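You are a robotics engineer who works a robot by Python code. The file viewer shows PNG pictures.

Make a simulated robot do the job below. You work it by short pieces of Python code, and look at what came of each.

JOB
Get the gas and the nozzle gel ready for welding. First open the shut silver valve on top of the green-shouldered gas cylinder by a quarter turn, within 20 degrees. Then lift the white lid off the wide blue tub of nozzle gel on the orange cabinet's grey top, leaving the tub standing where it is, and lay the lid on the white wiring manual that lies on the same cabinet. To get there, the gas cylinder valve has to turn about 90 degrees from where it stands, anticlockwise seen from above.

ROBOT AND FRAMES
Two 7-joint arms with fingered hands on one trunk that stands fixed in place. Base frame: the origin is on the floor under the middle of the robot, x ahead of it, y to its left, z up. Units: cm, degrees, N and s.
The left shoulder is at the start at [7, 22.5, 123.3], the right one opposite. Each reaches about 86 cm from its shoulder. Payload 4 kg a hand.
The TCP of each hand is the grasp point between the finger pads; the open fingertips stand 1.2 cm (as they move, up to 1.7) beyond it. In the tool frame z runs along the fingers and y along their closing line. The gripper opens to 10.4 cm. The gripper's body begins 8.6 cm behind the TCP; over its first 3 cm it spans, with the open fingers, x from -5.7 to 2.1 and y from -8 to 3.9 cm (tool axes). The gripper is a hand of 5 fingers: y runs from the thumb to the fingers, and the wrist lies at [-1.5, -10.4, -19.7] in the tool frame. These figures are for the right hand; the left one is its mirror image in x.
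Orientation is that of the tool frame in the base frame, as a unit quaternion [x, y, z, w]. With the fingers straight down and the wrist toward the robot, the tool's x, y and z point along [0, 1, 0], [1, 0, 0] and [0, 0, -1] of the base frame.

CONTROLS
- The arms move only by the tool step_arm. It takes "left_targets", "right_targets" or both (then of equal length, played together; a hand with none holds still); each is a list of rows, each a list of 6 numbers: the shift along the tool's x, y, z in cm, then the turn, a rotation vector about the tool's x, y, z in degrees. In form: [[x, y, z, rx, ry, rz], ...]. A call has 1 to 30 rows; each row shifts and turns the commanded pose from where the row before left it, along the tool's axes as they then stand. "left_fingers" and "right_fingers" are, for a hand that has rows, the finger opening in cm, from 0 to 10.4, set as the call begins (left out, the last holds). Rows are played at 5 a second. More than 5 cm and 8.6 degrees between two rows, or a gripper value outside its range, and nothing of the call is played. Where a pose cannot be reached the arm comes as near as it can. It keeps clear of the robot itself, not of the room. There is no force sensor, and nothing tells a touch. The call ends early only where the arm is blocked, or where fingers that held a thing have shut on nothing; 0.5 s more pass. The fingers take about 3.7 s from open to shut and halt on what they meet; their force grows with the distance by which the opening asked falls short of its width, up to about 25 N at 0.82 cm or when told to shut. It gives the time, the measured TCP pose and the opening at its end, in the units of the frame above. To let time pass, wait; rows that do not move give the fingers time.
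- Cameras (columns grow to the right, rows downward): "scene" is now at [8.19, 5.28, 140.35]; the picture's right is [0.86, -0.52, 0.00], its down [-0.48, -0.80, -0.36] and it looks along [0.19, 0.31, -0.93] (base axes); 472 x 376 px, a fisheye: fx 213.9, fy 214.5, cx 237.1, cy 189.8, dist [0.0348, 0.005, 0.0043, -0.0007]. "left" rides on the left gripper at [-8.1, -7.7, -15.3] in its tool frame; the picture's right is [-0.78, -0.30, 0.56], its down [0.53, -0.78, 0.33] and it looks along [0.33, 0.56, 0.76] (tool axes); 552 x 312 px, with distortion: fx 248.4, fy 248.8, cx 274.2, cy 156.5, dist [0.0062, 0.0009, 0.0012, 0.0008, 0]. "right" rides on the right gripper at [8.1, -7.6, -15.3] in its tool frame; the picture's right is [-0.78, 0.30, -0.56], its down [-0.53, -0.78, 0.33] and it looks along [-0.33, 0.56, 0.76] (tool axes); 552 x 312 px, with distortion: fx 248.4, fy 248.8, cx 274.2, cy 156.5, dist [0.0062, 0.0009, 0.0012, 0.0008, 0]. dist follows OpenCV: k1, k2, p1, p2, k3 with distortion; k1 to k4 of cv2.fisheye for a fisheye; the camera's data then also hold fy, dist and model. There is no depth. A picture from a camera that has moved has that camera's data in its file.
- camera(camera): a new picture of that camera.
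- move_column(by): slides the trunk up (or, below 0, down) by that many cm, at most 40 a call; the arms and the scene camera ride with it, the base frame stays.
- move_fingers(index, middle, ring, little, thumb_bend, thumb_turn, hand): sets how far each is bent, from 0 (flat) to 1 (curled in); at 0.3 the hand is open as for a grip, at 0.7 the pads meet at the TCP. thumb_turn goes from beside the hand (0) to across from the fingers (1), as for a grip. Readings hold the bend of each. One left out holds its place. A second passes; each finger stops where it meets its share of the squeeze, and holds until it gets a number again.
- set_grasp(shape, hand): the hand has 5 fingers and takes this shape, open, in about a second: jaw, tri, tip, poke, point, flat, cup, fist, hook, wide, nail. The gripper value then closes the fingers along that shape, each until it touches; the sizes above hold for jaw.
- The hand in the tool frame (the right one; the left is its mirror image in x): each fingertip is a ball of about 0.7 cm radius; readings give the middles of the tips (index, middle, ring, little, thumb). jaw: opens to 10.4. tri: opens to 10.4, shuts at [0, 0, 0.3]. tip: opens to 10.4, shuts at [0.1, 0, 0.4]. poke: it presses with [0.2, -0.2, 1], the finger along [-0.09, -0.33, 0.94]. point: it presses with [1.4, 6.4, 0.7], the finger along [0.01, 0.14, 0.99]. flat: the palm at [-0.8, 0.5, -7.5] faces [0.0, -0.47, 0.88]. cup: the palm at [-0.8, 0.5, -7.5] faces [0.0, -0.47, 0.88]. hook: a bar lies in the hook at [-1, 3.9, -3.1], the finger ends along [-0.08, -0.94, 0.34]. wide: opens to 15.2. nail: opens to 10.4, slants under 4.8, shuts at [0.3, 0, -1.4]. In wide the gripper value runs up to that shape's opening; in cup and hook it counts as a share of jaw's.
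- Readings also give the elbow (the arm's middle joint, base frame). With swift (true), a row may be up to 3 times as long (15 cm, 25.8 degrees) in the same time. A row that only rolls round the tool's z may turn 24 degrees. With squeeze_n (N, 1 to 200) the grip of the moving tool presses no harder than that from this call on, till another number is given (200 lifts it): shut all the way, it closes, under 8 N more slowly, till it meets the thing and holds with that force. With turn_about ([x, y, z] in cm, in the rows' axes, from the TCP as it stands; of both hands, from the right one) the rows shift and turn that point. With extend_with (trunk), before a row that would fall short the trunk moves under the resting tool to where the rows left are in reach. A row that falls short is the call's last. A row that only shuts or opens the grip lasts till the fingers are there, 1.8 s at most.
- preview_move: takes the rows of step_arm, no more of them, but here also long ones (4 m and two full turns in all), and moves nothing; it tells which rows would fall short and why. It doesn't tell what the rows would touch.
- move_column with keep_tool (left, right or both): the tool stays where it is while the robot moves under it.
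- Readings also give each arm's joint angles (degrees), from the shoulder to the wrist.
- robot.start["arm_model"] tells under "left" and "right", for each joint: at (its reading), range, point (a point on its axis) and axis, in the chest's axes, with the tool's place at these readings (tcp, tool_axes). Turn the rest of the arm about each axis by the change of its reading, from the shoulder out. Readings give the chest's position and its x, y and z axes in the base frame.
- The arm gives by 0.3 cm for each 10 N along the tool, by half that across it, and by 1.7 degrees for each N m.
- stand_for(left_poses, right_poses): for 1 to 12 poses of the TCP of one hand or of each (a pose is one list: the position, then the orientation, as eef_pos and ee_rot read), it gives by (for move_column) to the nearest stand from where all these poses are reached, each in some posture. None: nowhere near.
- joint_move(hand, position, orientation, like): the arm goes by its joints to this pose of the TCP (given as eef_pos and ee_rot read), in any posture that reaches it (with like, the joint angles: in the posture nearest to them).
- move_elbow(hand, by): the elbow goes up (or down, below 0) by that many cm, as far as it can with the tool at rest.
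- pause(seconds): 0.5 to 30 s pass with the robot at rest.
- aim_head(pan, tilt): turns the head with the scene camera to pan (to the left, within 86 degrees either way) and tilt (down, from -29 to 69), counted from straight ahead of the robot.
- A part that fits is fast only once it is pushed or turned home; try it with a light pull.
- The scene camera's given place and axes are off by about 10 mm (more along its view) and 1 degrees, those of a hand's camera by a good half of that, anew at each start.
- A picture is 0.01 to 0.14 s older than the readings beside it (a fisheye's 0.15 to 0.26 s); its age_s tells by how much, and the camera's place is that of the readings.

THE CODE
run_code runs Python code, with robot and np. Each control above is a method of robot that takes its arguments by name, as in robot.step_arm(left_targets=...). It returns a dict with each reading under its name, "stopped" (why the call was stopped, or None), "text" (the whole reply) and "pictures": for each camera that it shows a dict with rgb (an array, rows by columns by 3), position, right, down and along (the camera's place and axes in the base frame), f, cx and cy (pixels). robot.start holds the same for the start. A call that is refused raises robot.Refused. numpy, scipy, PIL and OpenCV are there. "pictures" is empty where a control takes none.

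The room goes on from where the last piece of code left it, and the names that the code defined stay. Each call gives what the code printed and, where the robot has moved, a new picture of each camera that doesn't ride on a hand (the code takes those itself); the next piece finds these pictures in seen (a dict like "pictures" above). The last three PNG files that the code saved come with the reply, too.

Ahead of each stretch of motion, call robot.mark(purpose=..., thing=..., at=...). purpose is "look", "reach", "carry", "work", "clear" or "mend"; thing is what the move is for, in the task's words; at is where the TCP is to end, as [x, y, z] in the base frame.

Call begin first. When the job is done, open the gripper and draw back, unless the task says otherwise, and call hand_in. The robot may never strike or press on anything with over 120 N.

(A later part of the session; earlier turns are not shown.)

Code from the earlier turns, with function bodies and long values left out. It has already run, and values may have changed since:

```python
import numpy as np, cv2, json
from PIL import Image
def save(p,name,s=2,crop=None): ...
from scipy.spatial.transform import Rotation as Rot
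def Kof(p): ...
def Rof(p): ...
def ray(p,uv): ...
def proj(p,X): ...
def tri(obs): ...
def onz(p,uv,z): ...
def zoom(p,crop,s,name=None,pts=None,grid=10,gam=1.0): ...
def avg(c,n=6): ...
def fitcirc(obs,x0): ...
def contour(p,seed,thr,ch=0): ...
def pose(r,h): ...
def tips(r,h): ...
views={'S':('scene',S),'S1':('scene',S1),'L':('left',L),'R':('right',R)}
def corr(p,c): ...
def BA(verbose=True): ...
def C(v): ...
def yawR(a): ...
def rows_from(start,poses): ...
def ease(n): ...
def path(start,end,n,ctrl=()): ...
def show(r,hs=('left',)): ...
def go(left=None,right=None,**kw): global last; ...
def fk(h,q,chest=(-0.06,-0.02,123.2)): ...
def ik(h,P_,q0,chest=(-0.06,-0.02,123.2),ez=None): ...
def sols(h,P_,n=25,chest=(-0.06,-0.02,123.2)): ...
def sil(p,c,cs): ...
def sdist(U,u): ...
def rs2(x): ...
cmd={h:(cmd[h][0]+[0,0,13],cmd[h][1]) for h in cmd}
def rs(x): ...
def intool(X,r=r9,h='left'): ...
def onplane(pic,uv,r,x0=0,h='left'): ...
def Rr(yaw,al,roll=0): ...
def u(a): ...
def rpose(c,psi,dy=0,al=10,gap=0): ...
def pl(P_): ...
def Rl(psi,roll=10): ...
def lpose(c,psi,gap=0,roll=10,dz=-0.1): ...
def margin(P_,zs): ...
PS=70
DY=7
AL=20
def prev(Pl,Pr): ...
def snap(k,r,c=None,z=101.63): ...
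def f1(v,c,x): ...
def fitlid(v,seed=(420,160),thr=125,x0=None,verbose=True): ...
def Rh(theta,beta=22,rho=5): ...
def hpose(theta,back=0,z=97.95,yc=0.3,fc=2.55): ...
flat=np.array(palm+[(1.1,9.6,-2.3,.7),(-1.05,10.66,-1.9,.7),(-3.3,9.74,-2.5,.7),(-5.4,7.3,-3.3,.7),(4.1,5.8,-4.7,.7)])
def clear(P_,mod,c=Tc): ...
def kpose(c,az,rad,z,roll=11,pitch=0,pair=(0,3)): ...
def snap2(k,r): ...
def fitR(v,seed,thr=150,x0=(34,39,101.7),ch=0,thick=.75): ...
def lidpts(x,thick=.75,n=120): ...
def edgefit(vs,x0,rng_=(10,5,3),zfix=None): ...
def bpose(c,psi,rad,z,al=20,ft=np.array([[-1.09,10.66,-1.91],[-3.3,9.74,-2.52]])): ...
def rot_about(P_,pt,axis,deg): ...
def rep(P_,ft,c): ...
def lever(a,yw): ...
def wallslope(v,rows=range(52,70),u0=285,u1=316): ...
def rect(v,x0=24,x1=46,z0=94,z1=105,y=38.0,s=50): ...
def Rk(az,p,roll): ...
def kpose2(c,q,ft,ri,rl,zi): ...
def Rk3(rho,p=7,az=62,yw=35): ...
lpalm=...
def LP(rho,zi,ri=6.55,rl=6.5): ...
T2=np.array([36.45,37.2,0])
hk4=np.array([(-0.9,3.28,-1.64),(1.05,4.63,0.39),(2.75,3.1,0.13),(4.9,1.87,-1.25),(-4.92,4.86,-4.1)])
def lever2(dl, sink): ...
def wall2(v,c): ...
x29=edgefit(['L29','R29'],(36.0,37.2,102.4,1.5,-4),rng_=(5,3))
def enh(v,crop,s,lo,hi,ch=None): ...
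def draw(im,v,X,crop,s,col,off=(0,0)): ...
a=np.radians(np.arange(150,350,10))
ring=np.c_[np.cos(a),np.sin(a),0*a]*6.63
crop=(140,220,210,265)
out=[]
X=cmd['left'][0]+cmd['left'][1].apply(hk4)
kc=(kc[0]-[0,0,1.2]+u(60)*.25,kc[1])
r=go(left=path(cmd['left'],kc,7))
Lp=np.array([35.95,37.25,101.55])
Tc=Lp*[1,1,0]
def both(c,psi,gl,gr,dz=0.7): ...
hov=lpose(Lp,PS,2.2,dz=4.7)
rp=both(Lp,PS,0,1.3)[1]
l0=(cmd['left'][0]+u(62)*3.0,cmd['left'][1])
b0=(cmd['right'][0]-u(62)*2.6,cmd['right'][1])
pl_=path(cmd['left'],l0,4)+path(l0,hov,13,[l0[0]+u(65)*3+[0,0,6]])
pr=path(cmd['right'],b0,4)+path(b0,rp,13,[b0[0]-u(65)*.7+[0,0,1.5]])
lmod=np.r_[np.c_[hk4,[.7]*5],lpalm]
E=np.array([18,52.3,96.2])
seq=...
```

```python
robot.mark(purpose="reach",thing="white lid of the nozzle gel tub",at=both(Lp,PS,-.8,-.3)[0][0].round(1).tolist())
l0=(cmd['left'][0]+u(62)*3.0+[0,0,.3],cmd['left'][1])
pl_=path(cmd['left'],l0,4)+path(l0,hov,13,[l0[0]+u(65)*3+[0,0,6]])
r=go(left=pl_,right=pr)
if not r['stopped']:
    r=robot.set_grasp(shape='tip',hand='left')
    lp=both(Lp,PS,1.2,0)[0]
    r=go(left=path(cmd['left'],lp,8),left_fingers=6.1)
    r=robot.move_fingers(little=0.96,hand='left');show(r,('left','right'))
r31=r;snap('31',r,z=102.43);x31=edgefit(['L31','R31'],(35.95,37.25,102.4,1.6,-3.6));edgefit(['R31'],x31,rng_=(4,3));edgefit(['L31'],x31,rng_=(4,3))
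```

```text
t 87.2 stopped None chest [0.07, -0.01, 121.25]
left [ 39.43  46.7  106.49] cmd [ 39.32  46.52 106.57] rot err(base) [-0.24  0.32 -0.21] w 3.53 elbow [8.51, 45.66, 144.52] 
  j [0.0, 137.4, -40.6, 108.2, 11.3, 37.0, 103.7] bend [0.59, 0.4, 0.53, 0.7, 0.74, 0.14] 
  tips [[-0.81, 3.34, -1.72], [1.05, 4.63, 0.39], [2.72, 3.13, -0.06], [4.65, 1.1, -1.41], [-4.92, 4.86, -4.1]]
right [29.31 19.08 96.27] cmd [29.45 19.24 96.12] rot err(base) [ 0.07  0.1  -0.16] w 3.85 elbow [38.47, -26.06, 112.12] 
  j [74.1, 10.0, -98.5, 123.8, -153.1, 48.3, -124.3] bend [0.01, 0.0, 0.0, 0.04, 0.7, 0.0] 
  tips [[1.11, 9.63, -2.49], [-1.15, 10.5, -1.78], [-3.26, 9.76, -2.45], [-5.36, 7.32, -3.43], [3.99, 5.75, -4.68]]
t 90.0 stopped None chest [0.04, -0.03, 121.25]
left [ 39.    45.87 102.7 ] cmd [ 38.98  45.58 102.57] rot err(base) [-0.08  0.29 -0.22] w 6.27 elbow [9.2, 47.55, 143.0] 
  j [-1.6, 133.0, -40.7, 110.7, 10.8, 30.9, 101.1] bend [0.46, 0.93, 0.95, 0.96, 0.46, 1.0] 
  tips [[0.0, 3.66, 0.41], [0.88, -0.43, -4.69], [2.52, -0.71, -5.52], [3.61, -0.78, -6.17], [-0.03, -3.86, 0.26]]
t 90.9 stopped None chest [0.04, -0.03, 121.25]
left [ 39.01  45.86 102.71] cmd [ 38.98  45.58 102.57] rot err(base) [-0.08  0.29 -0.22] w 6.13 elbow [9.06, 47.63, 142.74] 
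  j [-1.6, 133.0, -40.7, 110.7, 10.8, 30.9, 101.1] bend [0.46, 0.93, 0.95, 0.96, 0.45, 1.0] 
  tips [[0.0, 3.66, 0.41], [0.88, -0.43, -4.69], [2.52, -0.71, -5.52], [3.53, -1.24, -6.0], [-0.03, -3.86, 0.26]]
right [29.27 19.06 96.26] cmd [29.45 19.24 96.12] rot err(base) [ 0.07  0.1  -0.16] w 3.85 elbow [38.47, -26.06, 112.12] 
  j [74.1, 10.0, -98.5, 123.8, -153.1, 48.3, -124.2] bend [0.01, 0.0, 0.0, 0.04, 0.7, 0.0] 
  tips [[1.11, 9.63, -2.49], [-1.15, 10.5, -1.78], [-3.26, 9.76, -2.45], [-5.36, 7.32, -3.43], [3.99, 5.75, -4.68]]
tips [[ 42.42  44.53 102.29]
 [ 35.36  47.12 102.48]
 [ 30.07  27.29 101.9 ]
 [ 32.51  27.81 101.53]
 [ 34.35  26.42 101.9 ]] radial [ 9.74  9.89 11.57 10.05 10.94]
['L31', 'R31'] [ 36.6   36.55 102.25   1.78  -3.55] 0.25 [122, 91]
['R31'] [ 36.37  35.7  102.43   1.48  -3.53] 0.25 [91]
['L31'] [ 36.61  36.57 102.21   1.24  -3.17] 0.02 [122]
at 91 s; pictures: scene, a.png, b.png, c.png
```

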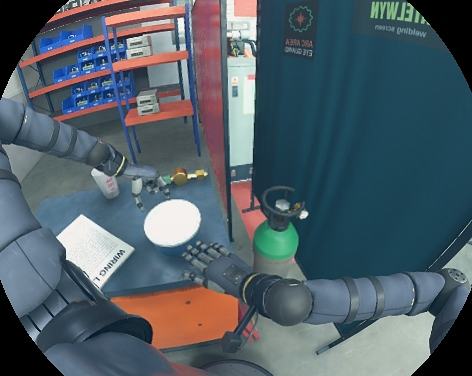

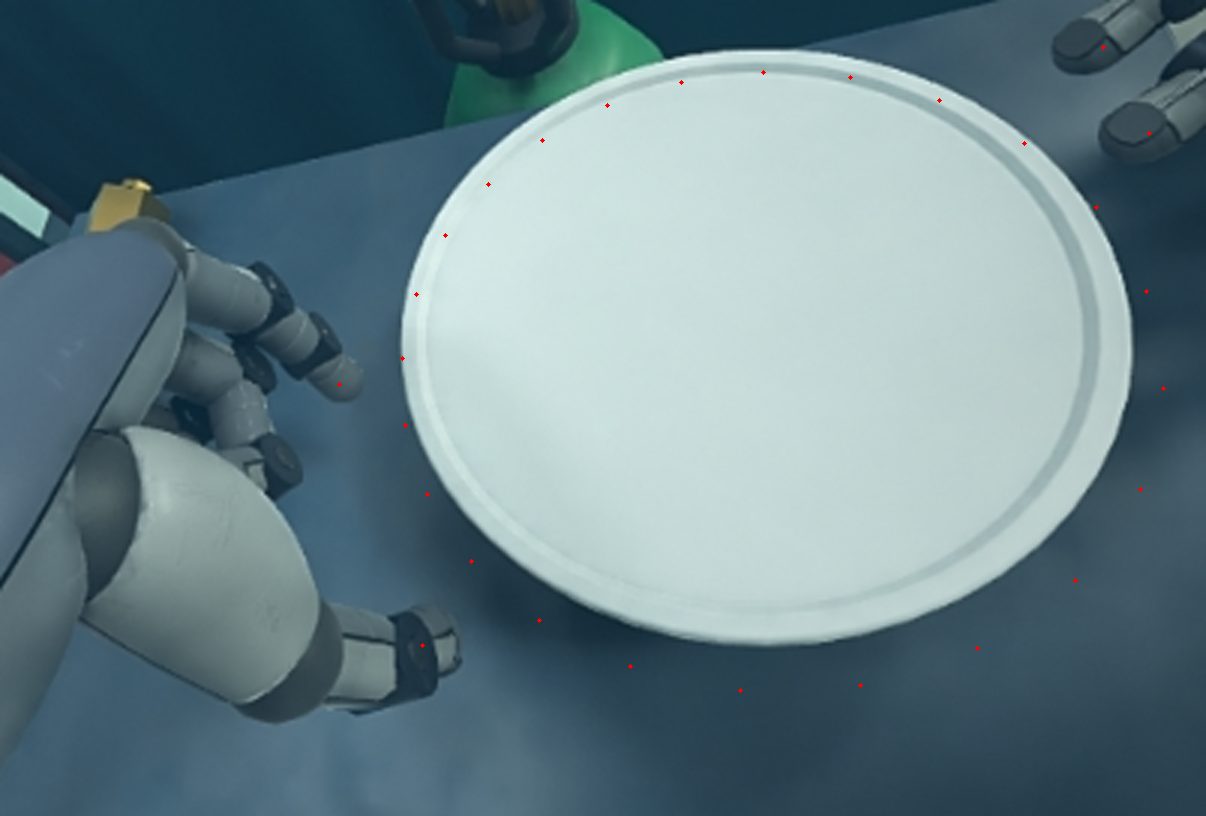

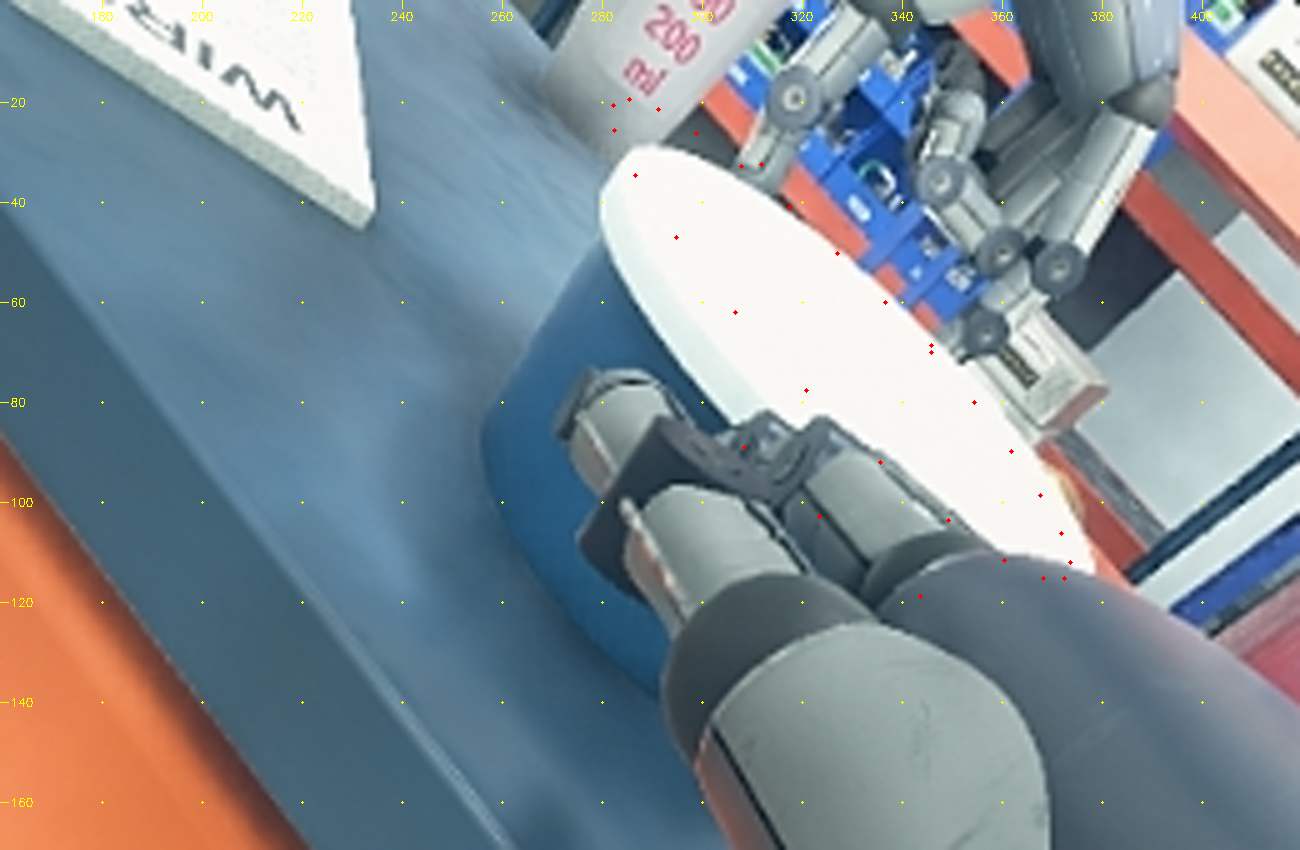

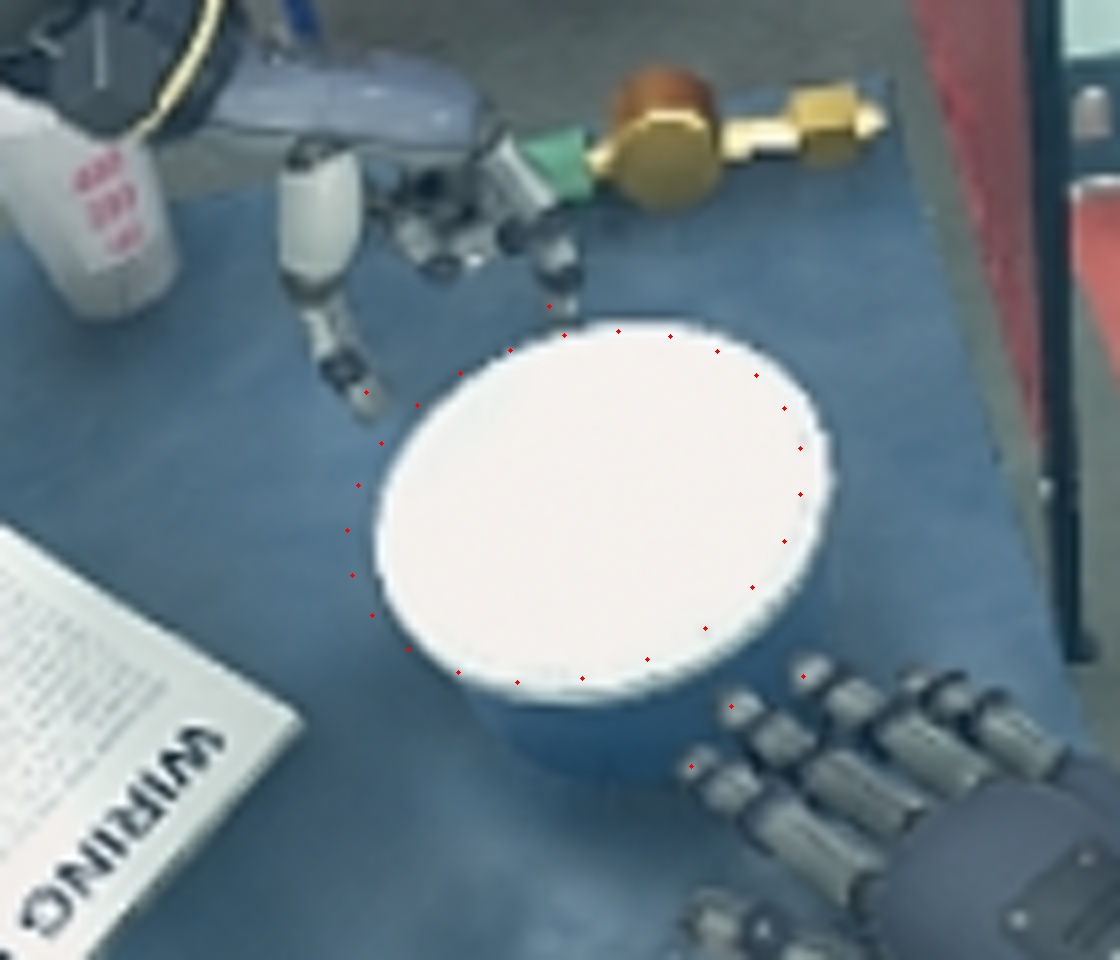

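```python
Lp=np.array([36.6,36.55,101.52]);GL,GR=-1.0,-0.55
lp,rp=both(Lp,PS,GL,GR,0.45);lq,rq=both(Lp,PS,.8,.6,.45)
r=go(left=path(cmd['left'],lp,7,[lq[0]]),right=path(cmd['right'],rp,7,[rq[0]]));r32=r
robot.mark(purpose="carry",thing="white lid of the nozzle gel tub",at=both(E,95,GL,GR,0)[0][0].round(1).tolist())
seq=[both(Lp+[0,0,z],PS,GL,GR,dz) for z,dz in((.15,.33),(.4,.17),(.7,.05),(1.1,0),(1.5,0),(1.9,0),(2.2,0),(2.4,0))]
r=go(left=[s[0] for s in seq],right=[s[1] for s in seq]);r33=r
snap('33',r,z=104.4);x33=edgefit(['L33'],(36.6,36.55,104.4,0,-2))
```

```text
t 92.7 stopped None chest [0.06, -0.02, 121.25]
left [ 39.06  43.27 102.27] cmd [ 38.88  42.82 102.29] rot err(base) [ 0.31  0.15 -0.12] w 6.24 elbow [9.44, 47.1, 143.16] 
  j [-1.6, 134.0, -39.2, 115.5, 11.5, 26.2, 101.6] bend [0.46, 0.93, 0.95, 0.96, 0.45, 1.0] 
  tips [[0.1, 3.79, 0.39], [0.88, -0.43, -4.69], [2.52, -0.71, -5.52], [3.53, -1.24, -6.0], [0.36, -3.93, 0.3]]
right [30.62 20.07 96.17] cmd [30.74 20.28 96.09] rot err(base) [ 0.64 -0.06 -0.3 ] w 3.85 elbow [38.73, -25.75, 112.15] 
  j [74.5, 9.4, -98.2, 121.0, -152.3, 46.1, -125.1] bend [0.01, 0.01, 0.0, 0.04, 0.7, 0.0] 
  tips [[1.11, 9.63, -2.49], [-1.13, 10.39, -1.64], [-3.26, 9.76, -2.45], [-5.36, 7.32, -3.43], [3.99, 5.75, -4.68]]
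t 94.8 stopped None chest [0.04, -0.02, 121.25]
left [ 39.    43.36 104.27] cmd [ 38.88  42.82 104.24] rot err(base) [ 0.31  0.15 -0.12] w 6.28 elbow [8.61, 45.86, 144.49] 
  j [-0.4, 136.8, -39.2, 115.4, 12.2, 28.8, 102.9] bend [0.46, 0.93, 0.95, 0.96, 0.44, 1.0] 
  tips [[0.1, 3.79, 0.39], [0.88, -0.43, -4.69], [2.52, -0.71, -5.52], [3.53, -1.24, -6.0], [0.4, -3.95, 0.32]]
right [30.63 20.08 98.69] cmd [30.74 20.28 98.49] rot err(base) [ 0.53 -0.03 -0.41] w 3.85 elbow [39.27, -25.81, 114.13] 
  j [77.8, 9.0, -96.2, 122.3, -148.3, 47.6, -124.8] bend [0.01, 0.01, 0.0, 0.04, 0.7, 0.0] 
  tips [[1.11, 9.63, -2.49], [-1.05, 10.29, -1.45], [-3.26, 9.76, -2.45], [-5.36, 7.32, -3.43], [3.99, 5.75, -4.68]]
tips [[ 42.57  42.09 103.85]
 [ 35.41  45.04 103.9 ]
 [ 31.45  28.26 104.4 ]
 [ 33.78  28.71 103.65]
 [ 35.73  27.38 104.4 ]] radial [8.14 8.57 9.76 8.33 9.21]
['L33'] [ 36.4   36.72 104.26   0.17  -3.5 ] 0.05 [120]
at 95 s; pictures: scene, a.png, b.png, c.png
```

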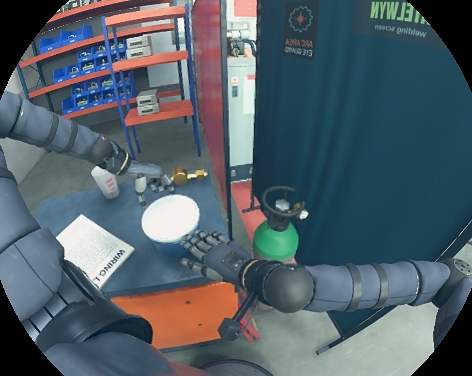

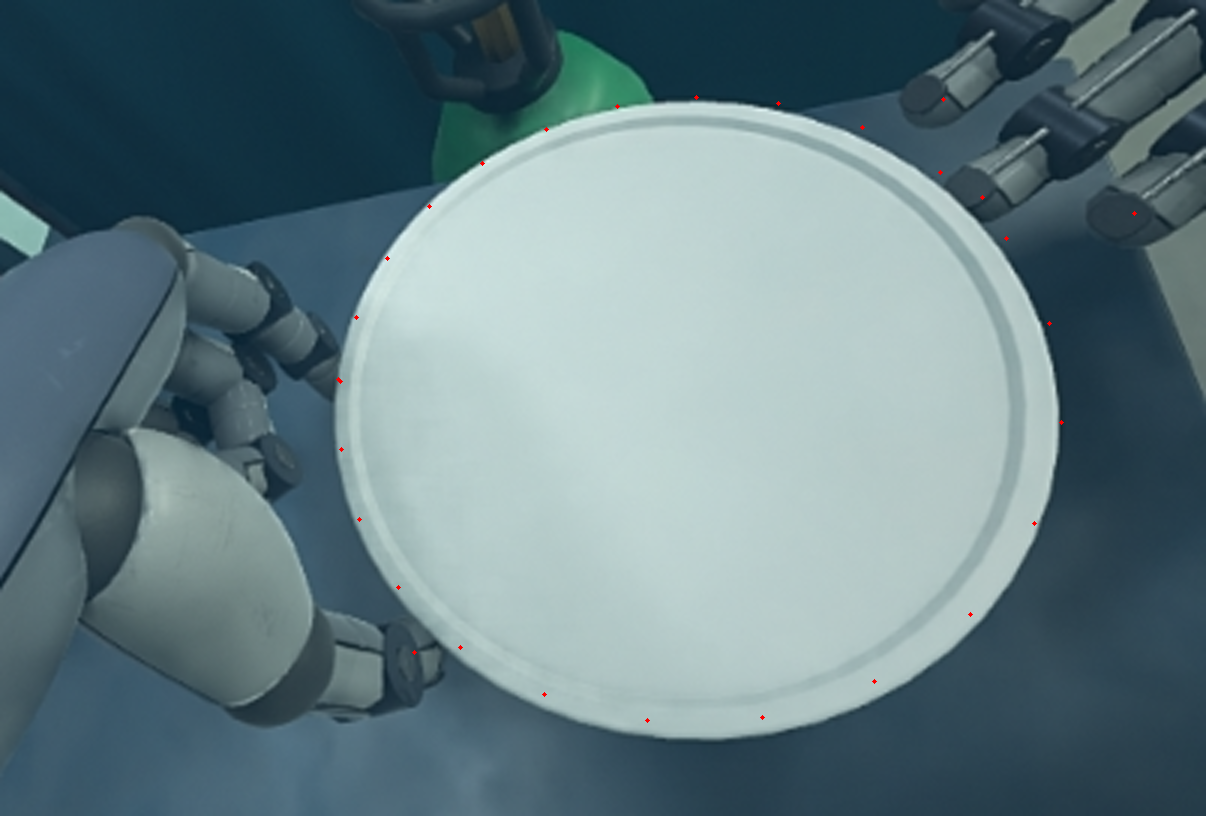

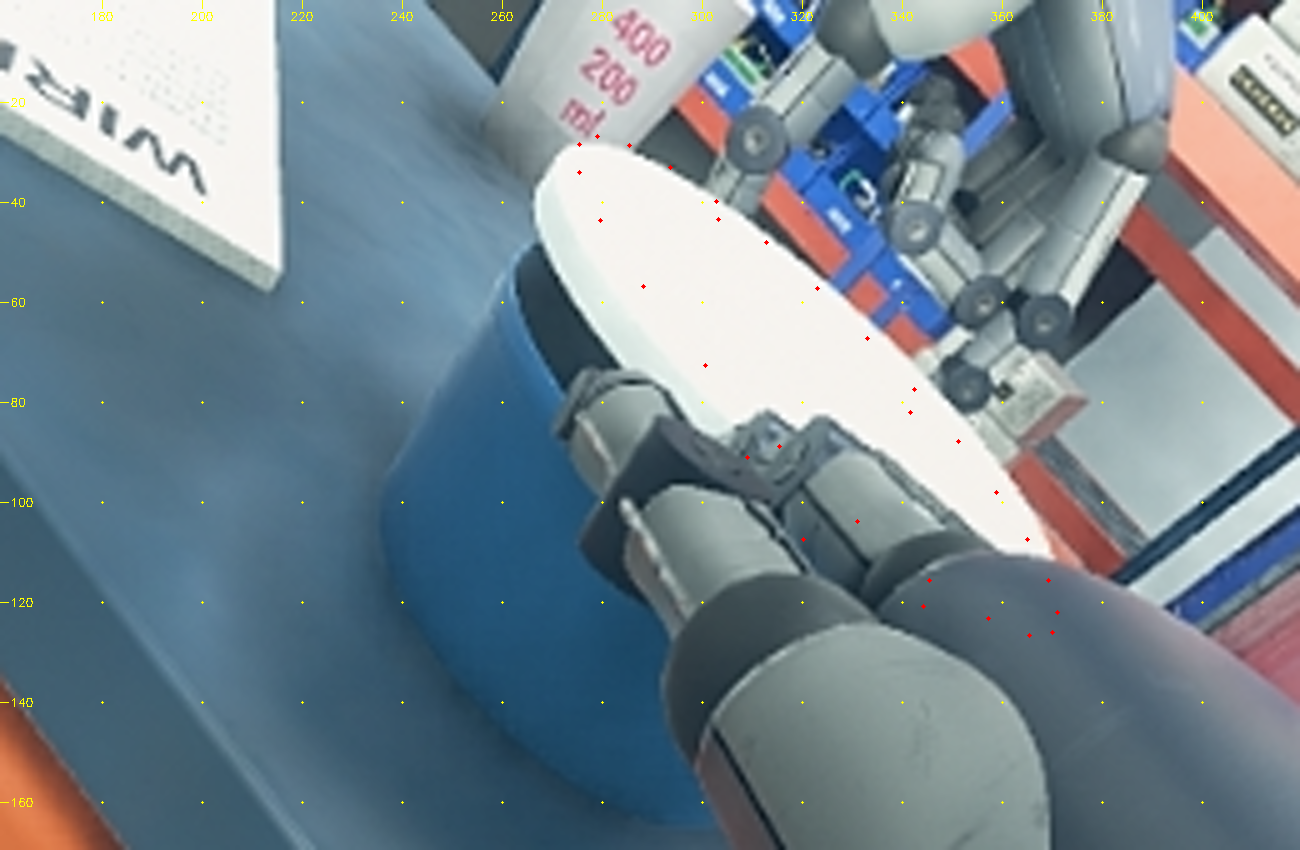

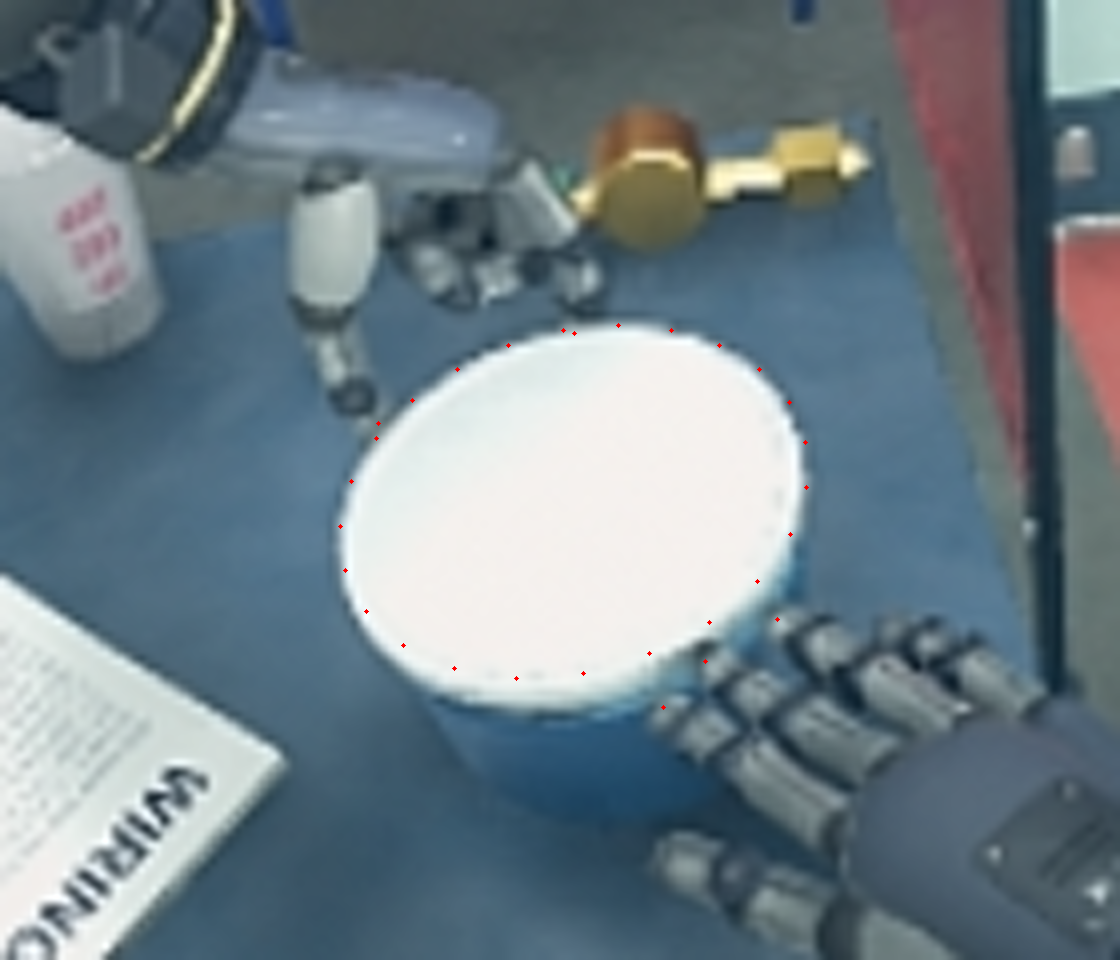

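```python
A=Lp+[0,0,2.4];B=np.array([18.0,52.1,98.3])
cp=[A,A+[-5,4.2,1.2],np.array([19,51.3,106.5]),np.array([18,52.1,104.5]),B]
def bez(t):
    b=cp
    while len(b)>1: b=[(1-t)*b[i]+t*b[i+1] for i in range(len(b)-1)]
    return b[0]
tt=np.linspace(0,1,300);PP=np.array([bez(t) for t in tt]);sl=np.r_[0,np.cumsum(np.linalg.norm(np.diff(PP,axis=0),axis=1))]
n=28;w=np.minimum(np.minimum(np.arange(n)+.6,np.arange(n)[::-1]+.6),5);ss=np.cumsum(w)/w.sum()*sl[-1]
seq=[]
for i,s_ in enumerate(ss):
    c=np.array([np.interp(s_,sl,PP[:,k]) for k in range(3)]);f=np.linalg.norm((c-A)[:2])/np.linalg.norm((B-A)[:2]);g=min((i+1)/3,1)
    seq.append(both(c,PS+(95-PS)*f,GL-.2*g,GR-.05*g,0))
GL2,GR2=GL-.2,GR-.05
print(np.array([clear(s[1],flat,np.array([36.7,36.6,0])).min(0) for s in seq])[:,2])
t=prev([s[0] for s in seq]+[both([18,52.1,96.5],95,GL2,GR2,0)[0]],[s[1] for s in seq]+[both([18,52.1,96.5],95,GL2,GR2,0)[1]]);print(t)
if 'every row is in reach' in t:
    r=go(left=[s[0] for s in seq],right=[s[1] for s in seq]);r34=r
    snap('34',r,c=B,z=98.65);x34=edgefit(['L34'],(17.8,52.2,98.65,1.5,-3))
```

```text
[1.35 1.41 1.52 1.65 1.8  1.95 2.09 2.21 2.36 2.57 2.64 2.7  2.73 2.74 2.73 2.78 2.93 3.19 3.56 4.01 4.47 4.58 4.13 3.79 3.65 3.64 3.64 3.64]
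every row is in reach
left fingertips at the last pose, as now bent (base frame): [[21.3, 59.1, 96.5], [17.0, 60.4, 101.3], [16.5, 62.1, 101.8], [15.8, 63.1, 102.2], [13.5, 58.8, 96.5]]
right fingertips at the last pose, as now bent (base frame): [[16.8, 42.6, 96.7], [18.7, 44.0, 96.1], [21.1, 43.6, 96.8], [23.7, 41.4, 96.9], [14.9, 37.6, 97.5]]
t 100.7 stopped None chest [0.02, 0.0, 121.27]
left [17.27 59.16 98.72] cmd [17.44 58.54 98.62] rot err(base) [0.33 0.21 0.03] w 6.31 elbow [-5.74, 45.78, 140.79] 
  j [32.6, 138.2, -93.9, 108.5, 13.0, 35.4, 85.7] bend [0.45, 0.93, 0.95, 0.96, 0.44, 1.0] 
  tips [[0.1, 3.79, 0.39], [0.88, -0.43, -4.69], [2.52, -0.71, -5.52], [3.53, -1.24, -6.0], [0.53, -3.98, 0.29]]
right [19.72 34.62 93.03] cmd [19.56 34.92 92.87] rot err(base) [ 0.5  -0.02 -0.36] w 3.85 elbow [34.3, -10.98, 107.01] 
  j [62.4, -17.1, -96.8, 93.9, -130.5, 37.2, -163.1] bend [0.01, 0.02, 0.0, 0.04, 0.7, 0.0] 
  tips [[1.11, 9.63, -2.49], [-1.1, 10.24, -1.4], [-3.26, 9.76, -2.45], [-5.36, 7.32, -3.43], [3.99, 5.75, -4.68]]
tips [[21.04 59.53 98.31]
 [13.26 59.28 98.36]
 [16.98 42.38 98.73]
 [18.95 43.76 97.93]
 [21.23 43.39 98.75]] radial [8.02 8.6  9.78 8.4  9.29]
['L34'] [17.75 52.23 98.52  2.3  -3.41] 0.2 [97]
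at 101 s; pictures: scene, a.png, b.png, c.png
```

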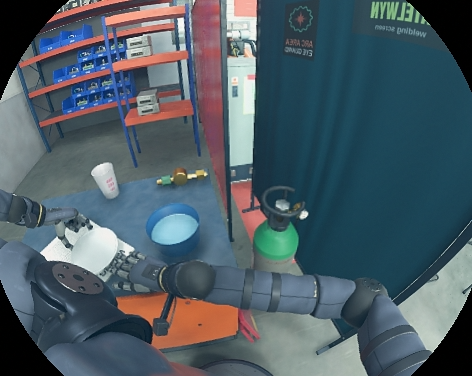

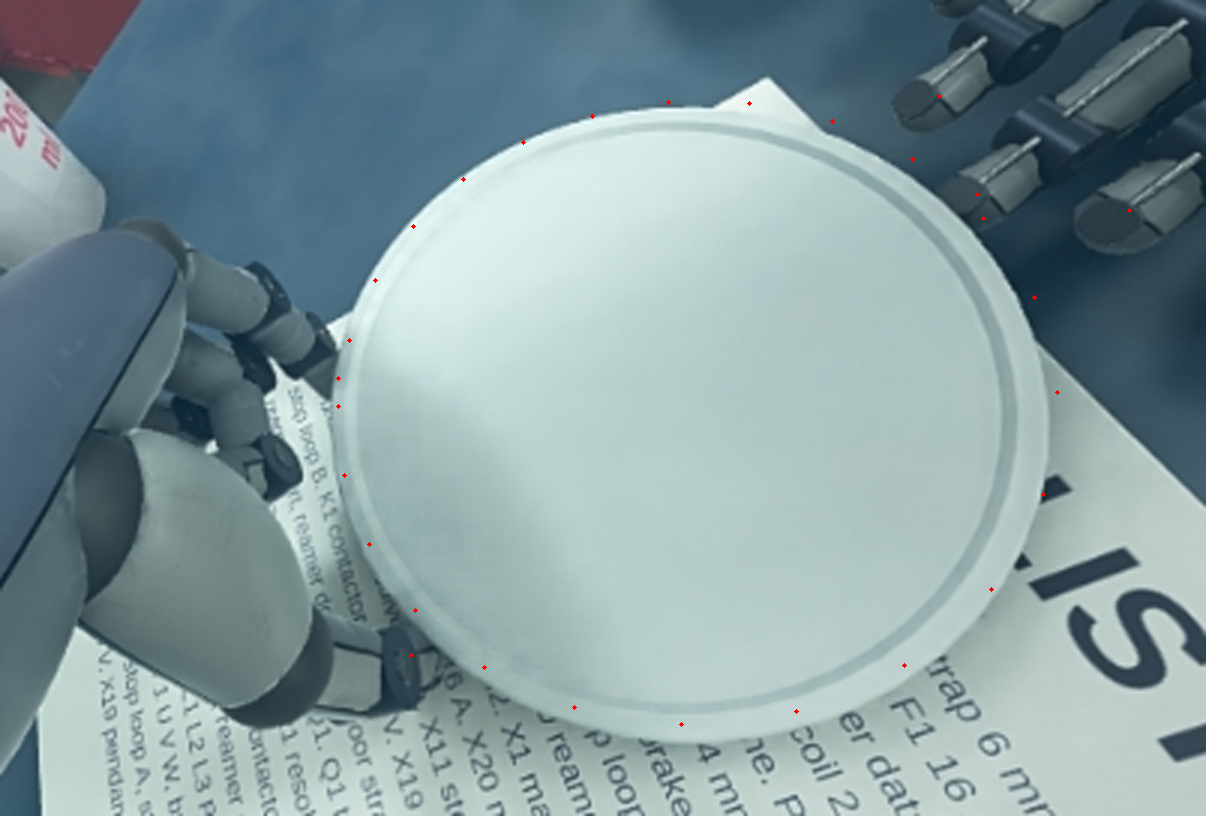

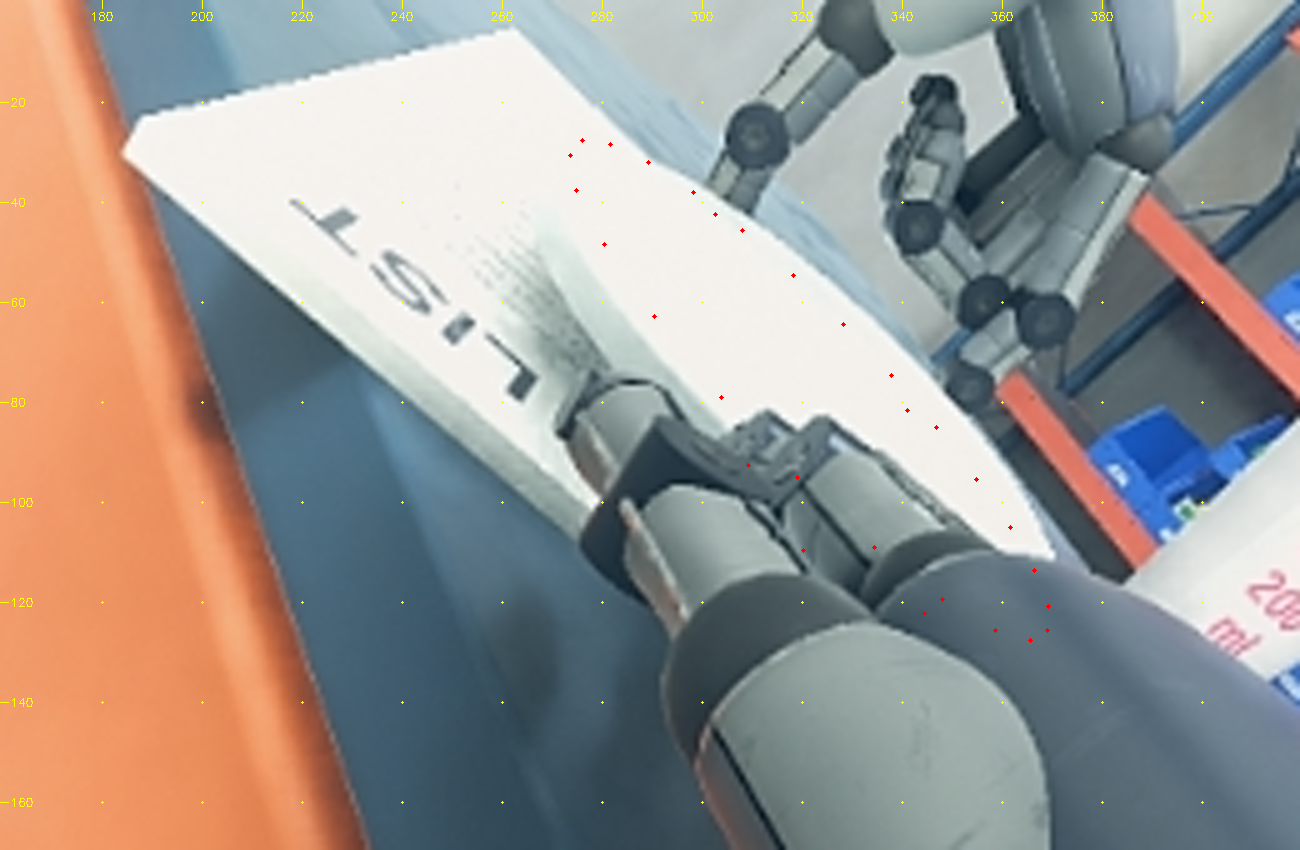

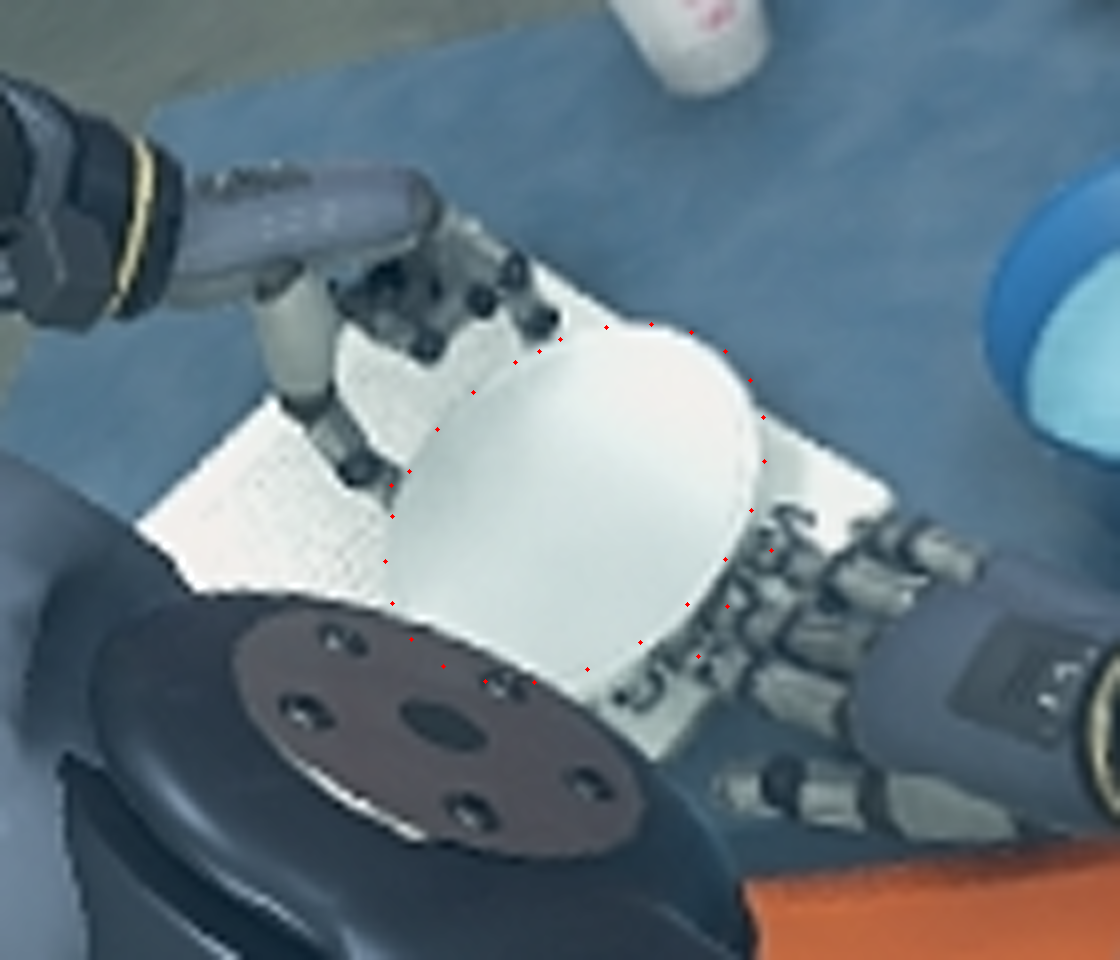

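```python
print(tri([(C('L34'),(405.7,65.7)),(C('R33'),(216,54)),(C('R31'),(234.6,41.3)),(C('L'),(430.5,304))]))
for z in(95.4,95.6,95.8):print(z,onz(C('R34'),(187.6,23),z),onz(C('L34'),[(405.7,65.7),(551,208),(259,148)],z).ravel())
for e in[(17.4,52.3),(17,52.3),(17.4,52.8),(17,52.8),(16.3,52.3),(17.4,53.2)]:
    s_=[both([*e,z],95,GL2,GR2,0) for z in(97.5,96.6)];print(e,prev([s[0] for s in s_],[s[1] for s in s_]).split('\n')[0][:130])
```

```text
(array([26.45, 44.54, 95.56]), [array([ 1.22, -0.54]), array([-0.34,  0.59]), array([-0.12, -0.6 ]), array([-1.2 , -0.35])])
95.4 [ 5.34 43.52 95.4 ] [26.59 44.58 95.4  11.95 43.23 95.4  25.09 60.57 95.4 ]
95.6 [ 5.54 43.05 95.6 ] [26.42 44.66 95.6  11.93 43.33 95.6  24.94 60.49 95.6 ]
95.8 [ 5.75 42.57 95.8 ] [26.26 44.75 95.8  11.91 43.42 95.8  24.79 60.42 95.8 ]
(17.4, 52.3) every row is in reach
(17, 52.3) every row is in reach
(17.4, 52.8) right hand would fall short: row 1 (row 1: the arm would meet the robot's body; short by 0.5 cm and 0.0 degrees; the last pose is 
(17, 52.8) right hand would fall short: row 1 (row 1: the arm would meet the robot's body; short by 0.6 cm and 0.0 degrees; no clear posture 
(16.3, 52.3) right hand would fall short: row 1 (row 1: the arm would meet the robot's body; short by 0.5 cm and 0.0 degrees; the last pose is 
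(17.4, 53.2) right hand would fall short: row 1 (row 1: the arm would meet the robot's body; short by 0.7 cm and 0.0 degrees; no clear posture
at 101 s; pictures: scene
```

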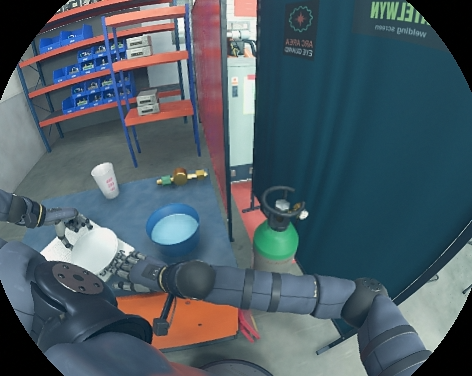

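```python
F=np.array([17.5,52.1,96.63])
lp,rp=both(F,95,GL2,GR2,-.25)
r=go(left=path(cmd['left'],lp,6),right=path(cmd['right'],rp,6))
lq,rq=both(F+[0,0,.35],95,1.3,1.2,-.1)
robot.mark(purpose="clear",thing="white lid of the nozzle gel tub",at=lq[0].round(1).tolist())
lm,rm=both(F,95,.2,.3,-.25)
r=go(left=path(cmd['left'],lq,7,[lm[0]]),right=path(cmd['right'],rq,7,[rm[0]]));r35=r
snap('35',r,c=F+[-.25,.13,0],z=96.35)
```

```text
t 102.2 stopped None chest [-0.04, -0.12, 121.37]
left [16.87 59.09 97.01] cmd [16.94 58.54 96.7 ] rot err(base) [0.24 0.29 0.02] w 6.31 elbow [-5.83, 46.92, 139.62] 
  j [34.3, 136.2, -96.4, 107.9, 13.0, 34.2, 83.7] bend [0.45, 0.93, 0.95, 0.96, 0.44, 1.0] 
  tips [[0.1, 3.79, 0.39], [0.88, -0.43, -4.69], [2.52, -0.71, -5.52], [3.53, -1.24, -6.0], [0.53, -3.98, 0.29]]
right [19.12 34.62 91.39] cmd [19.06 34.92 91.2 ] rot err(base) [ 0.72  0.   -0.36] w 3.85 elbow [33.51, -10.92, 105.47] 
  j [59.6, -17.0, -97.7, 93.0, -132.4, 36.7, -164.0] bend [0.01, 0.01, 0.0, 0.04, 0.7, 0.0] 
  tips [[1.11, 9.63, -2.49], [-1.09, 10.16, -1.53], [-3.26, 9.76, -2.45], [-5.36, 7.32, -3.43], [3.99, 5.75, -4.68]]
t 103.9 stopped None chest [0.06, -0.05, 121.22]
left [16.86 61.23 97.2 ] cmd [16.72 61.03 97.2 ] rot err(base) [-0.08  0.1  -0.04] w 6.11 elbow [-5.47, 47.45, 139.27] 
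  j [34.8, 134.6, -96.3, 102.7, 11.4, 38.0, 86.0] bend [0.46, 0.93, 0.95, 0.96, 0.46, 1.0] 
  tips [[-0.06, 3.9, 0.39], [0.88, -0.43, -4.69], [2.52, -0.71, -5.52], [3.53, -1.24, -6.0], [-0.03, -3.88, 0.29]]
right [19.36 33.09 91.6 ] cmd [19.22 33.13 91.55] rot err(base) [ 0.02  0.   -0.12] w 3.85 elbow [34.15, -12.43, 104.95] 
  j [59.8, -14.5, -97.1, 96.6, -132.5, 38.5, -163.8] bend [0.01, 0.0, 0.0, 0.04, 0.7, 0.0] 
  tips [[1.11, 9.63, -2.49], [-1.13, 10.52, -1.63], [-3.26, 9.76, -2.45], [-5.36, 7.32, -3.43], [3.99, 5.75, -4.68]]
tips [[20.76 61.44 96.82]
 [13.   60.81 96.93]
 [16.59 40.88 97.24]
 [18.55 42.45 96.73]
 [20.83 41.91 97.24]] radial [ 9.85  9.58 11.37  9.87 10.92]
at 104 s; pictures: scene, a.png, b.png, c.png
```

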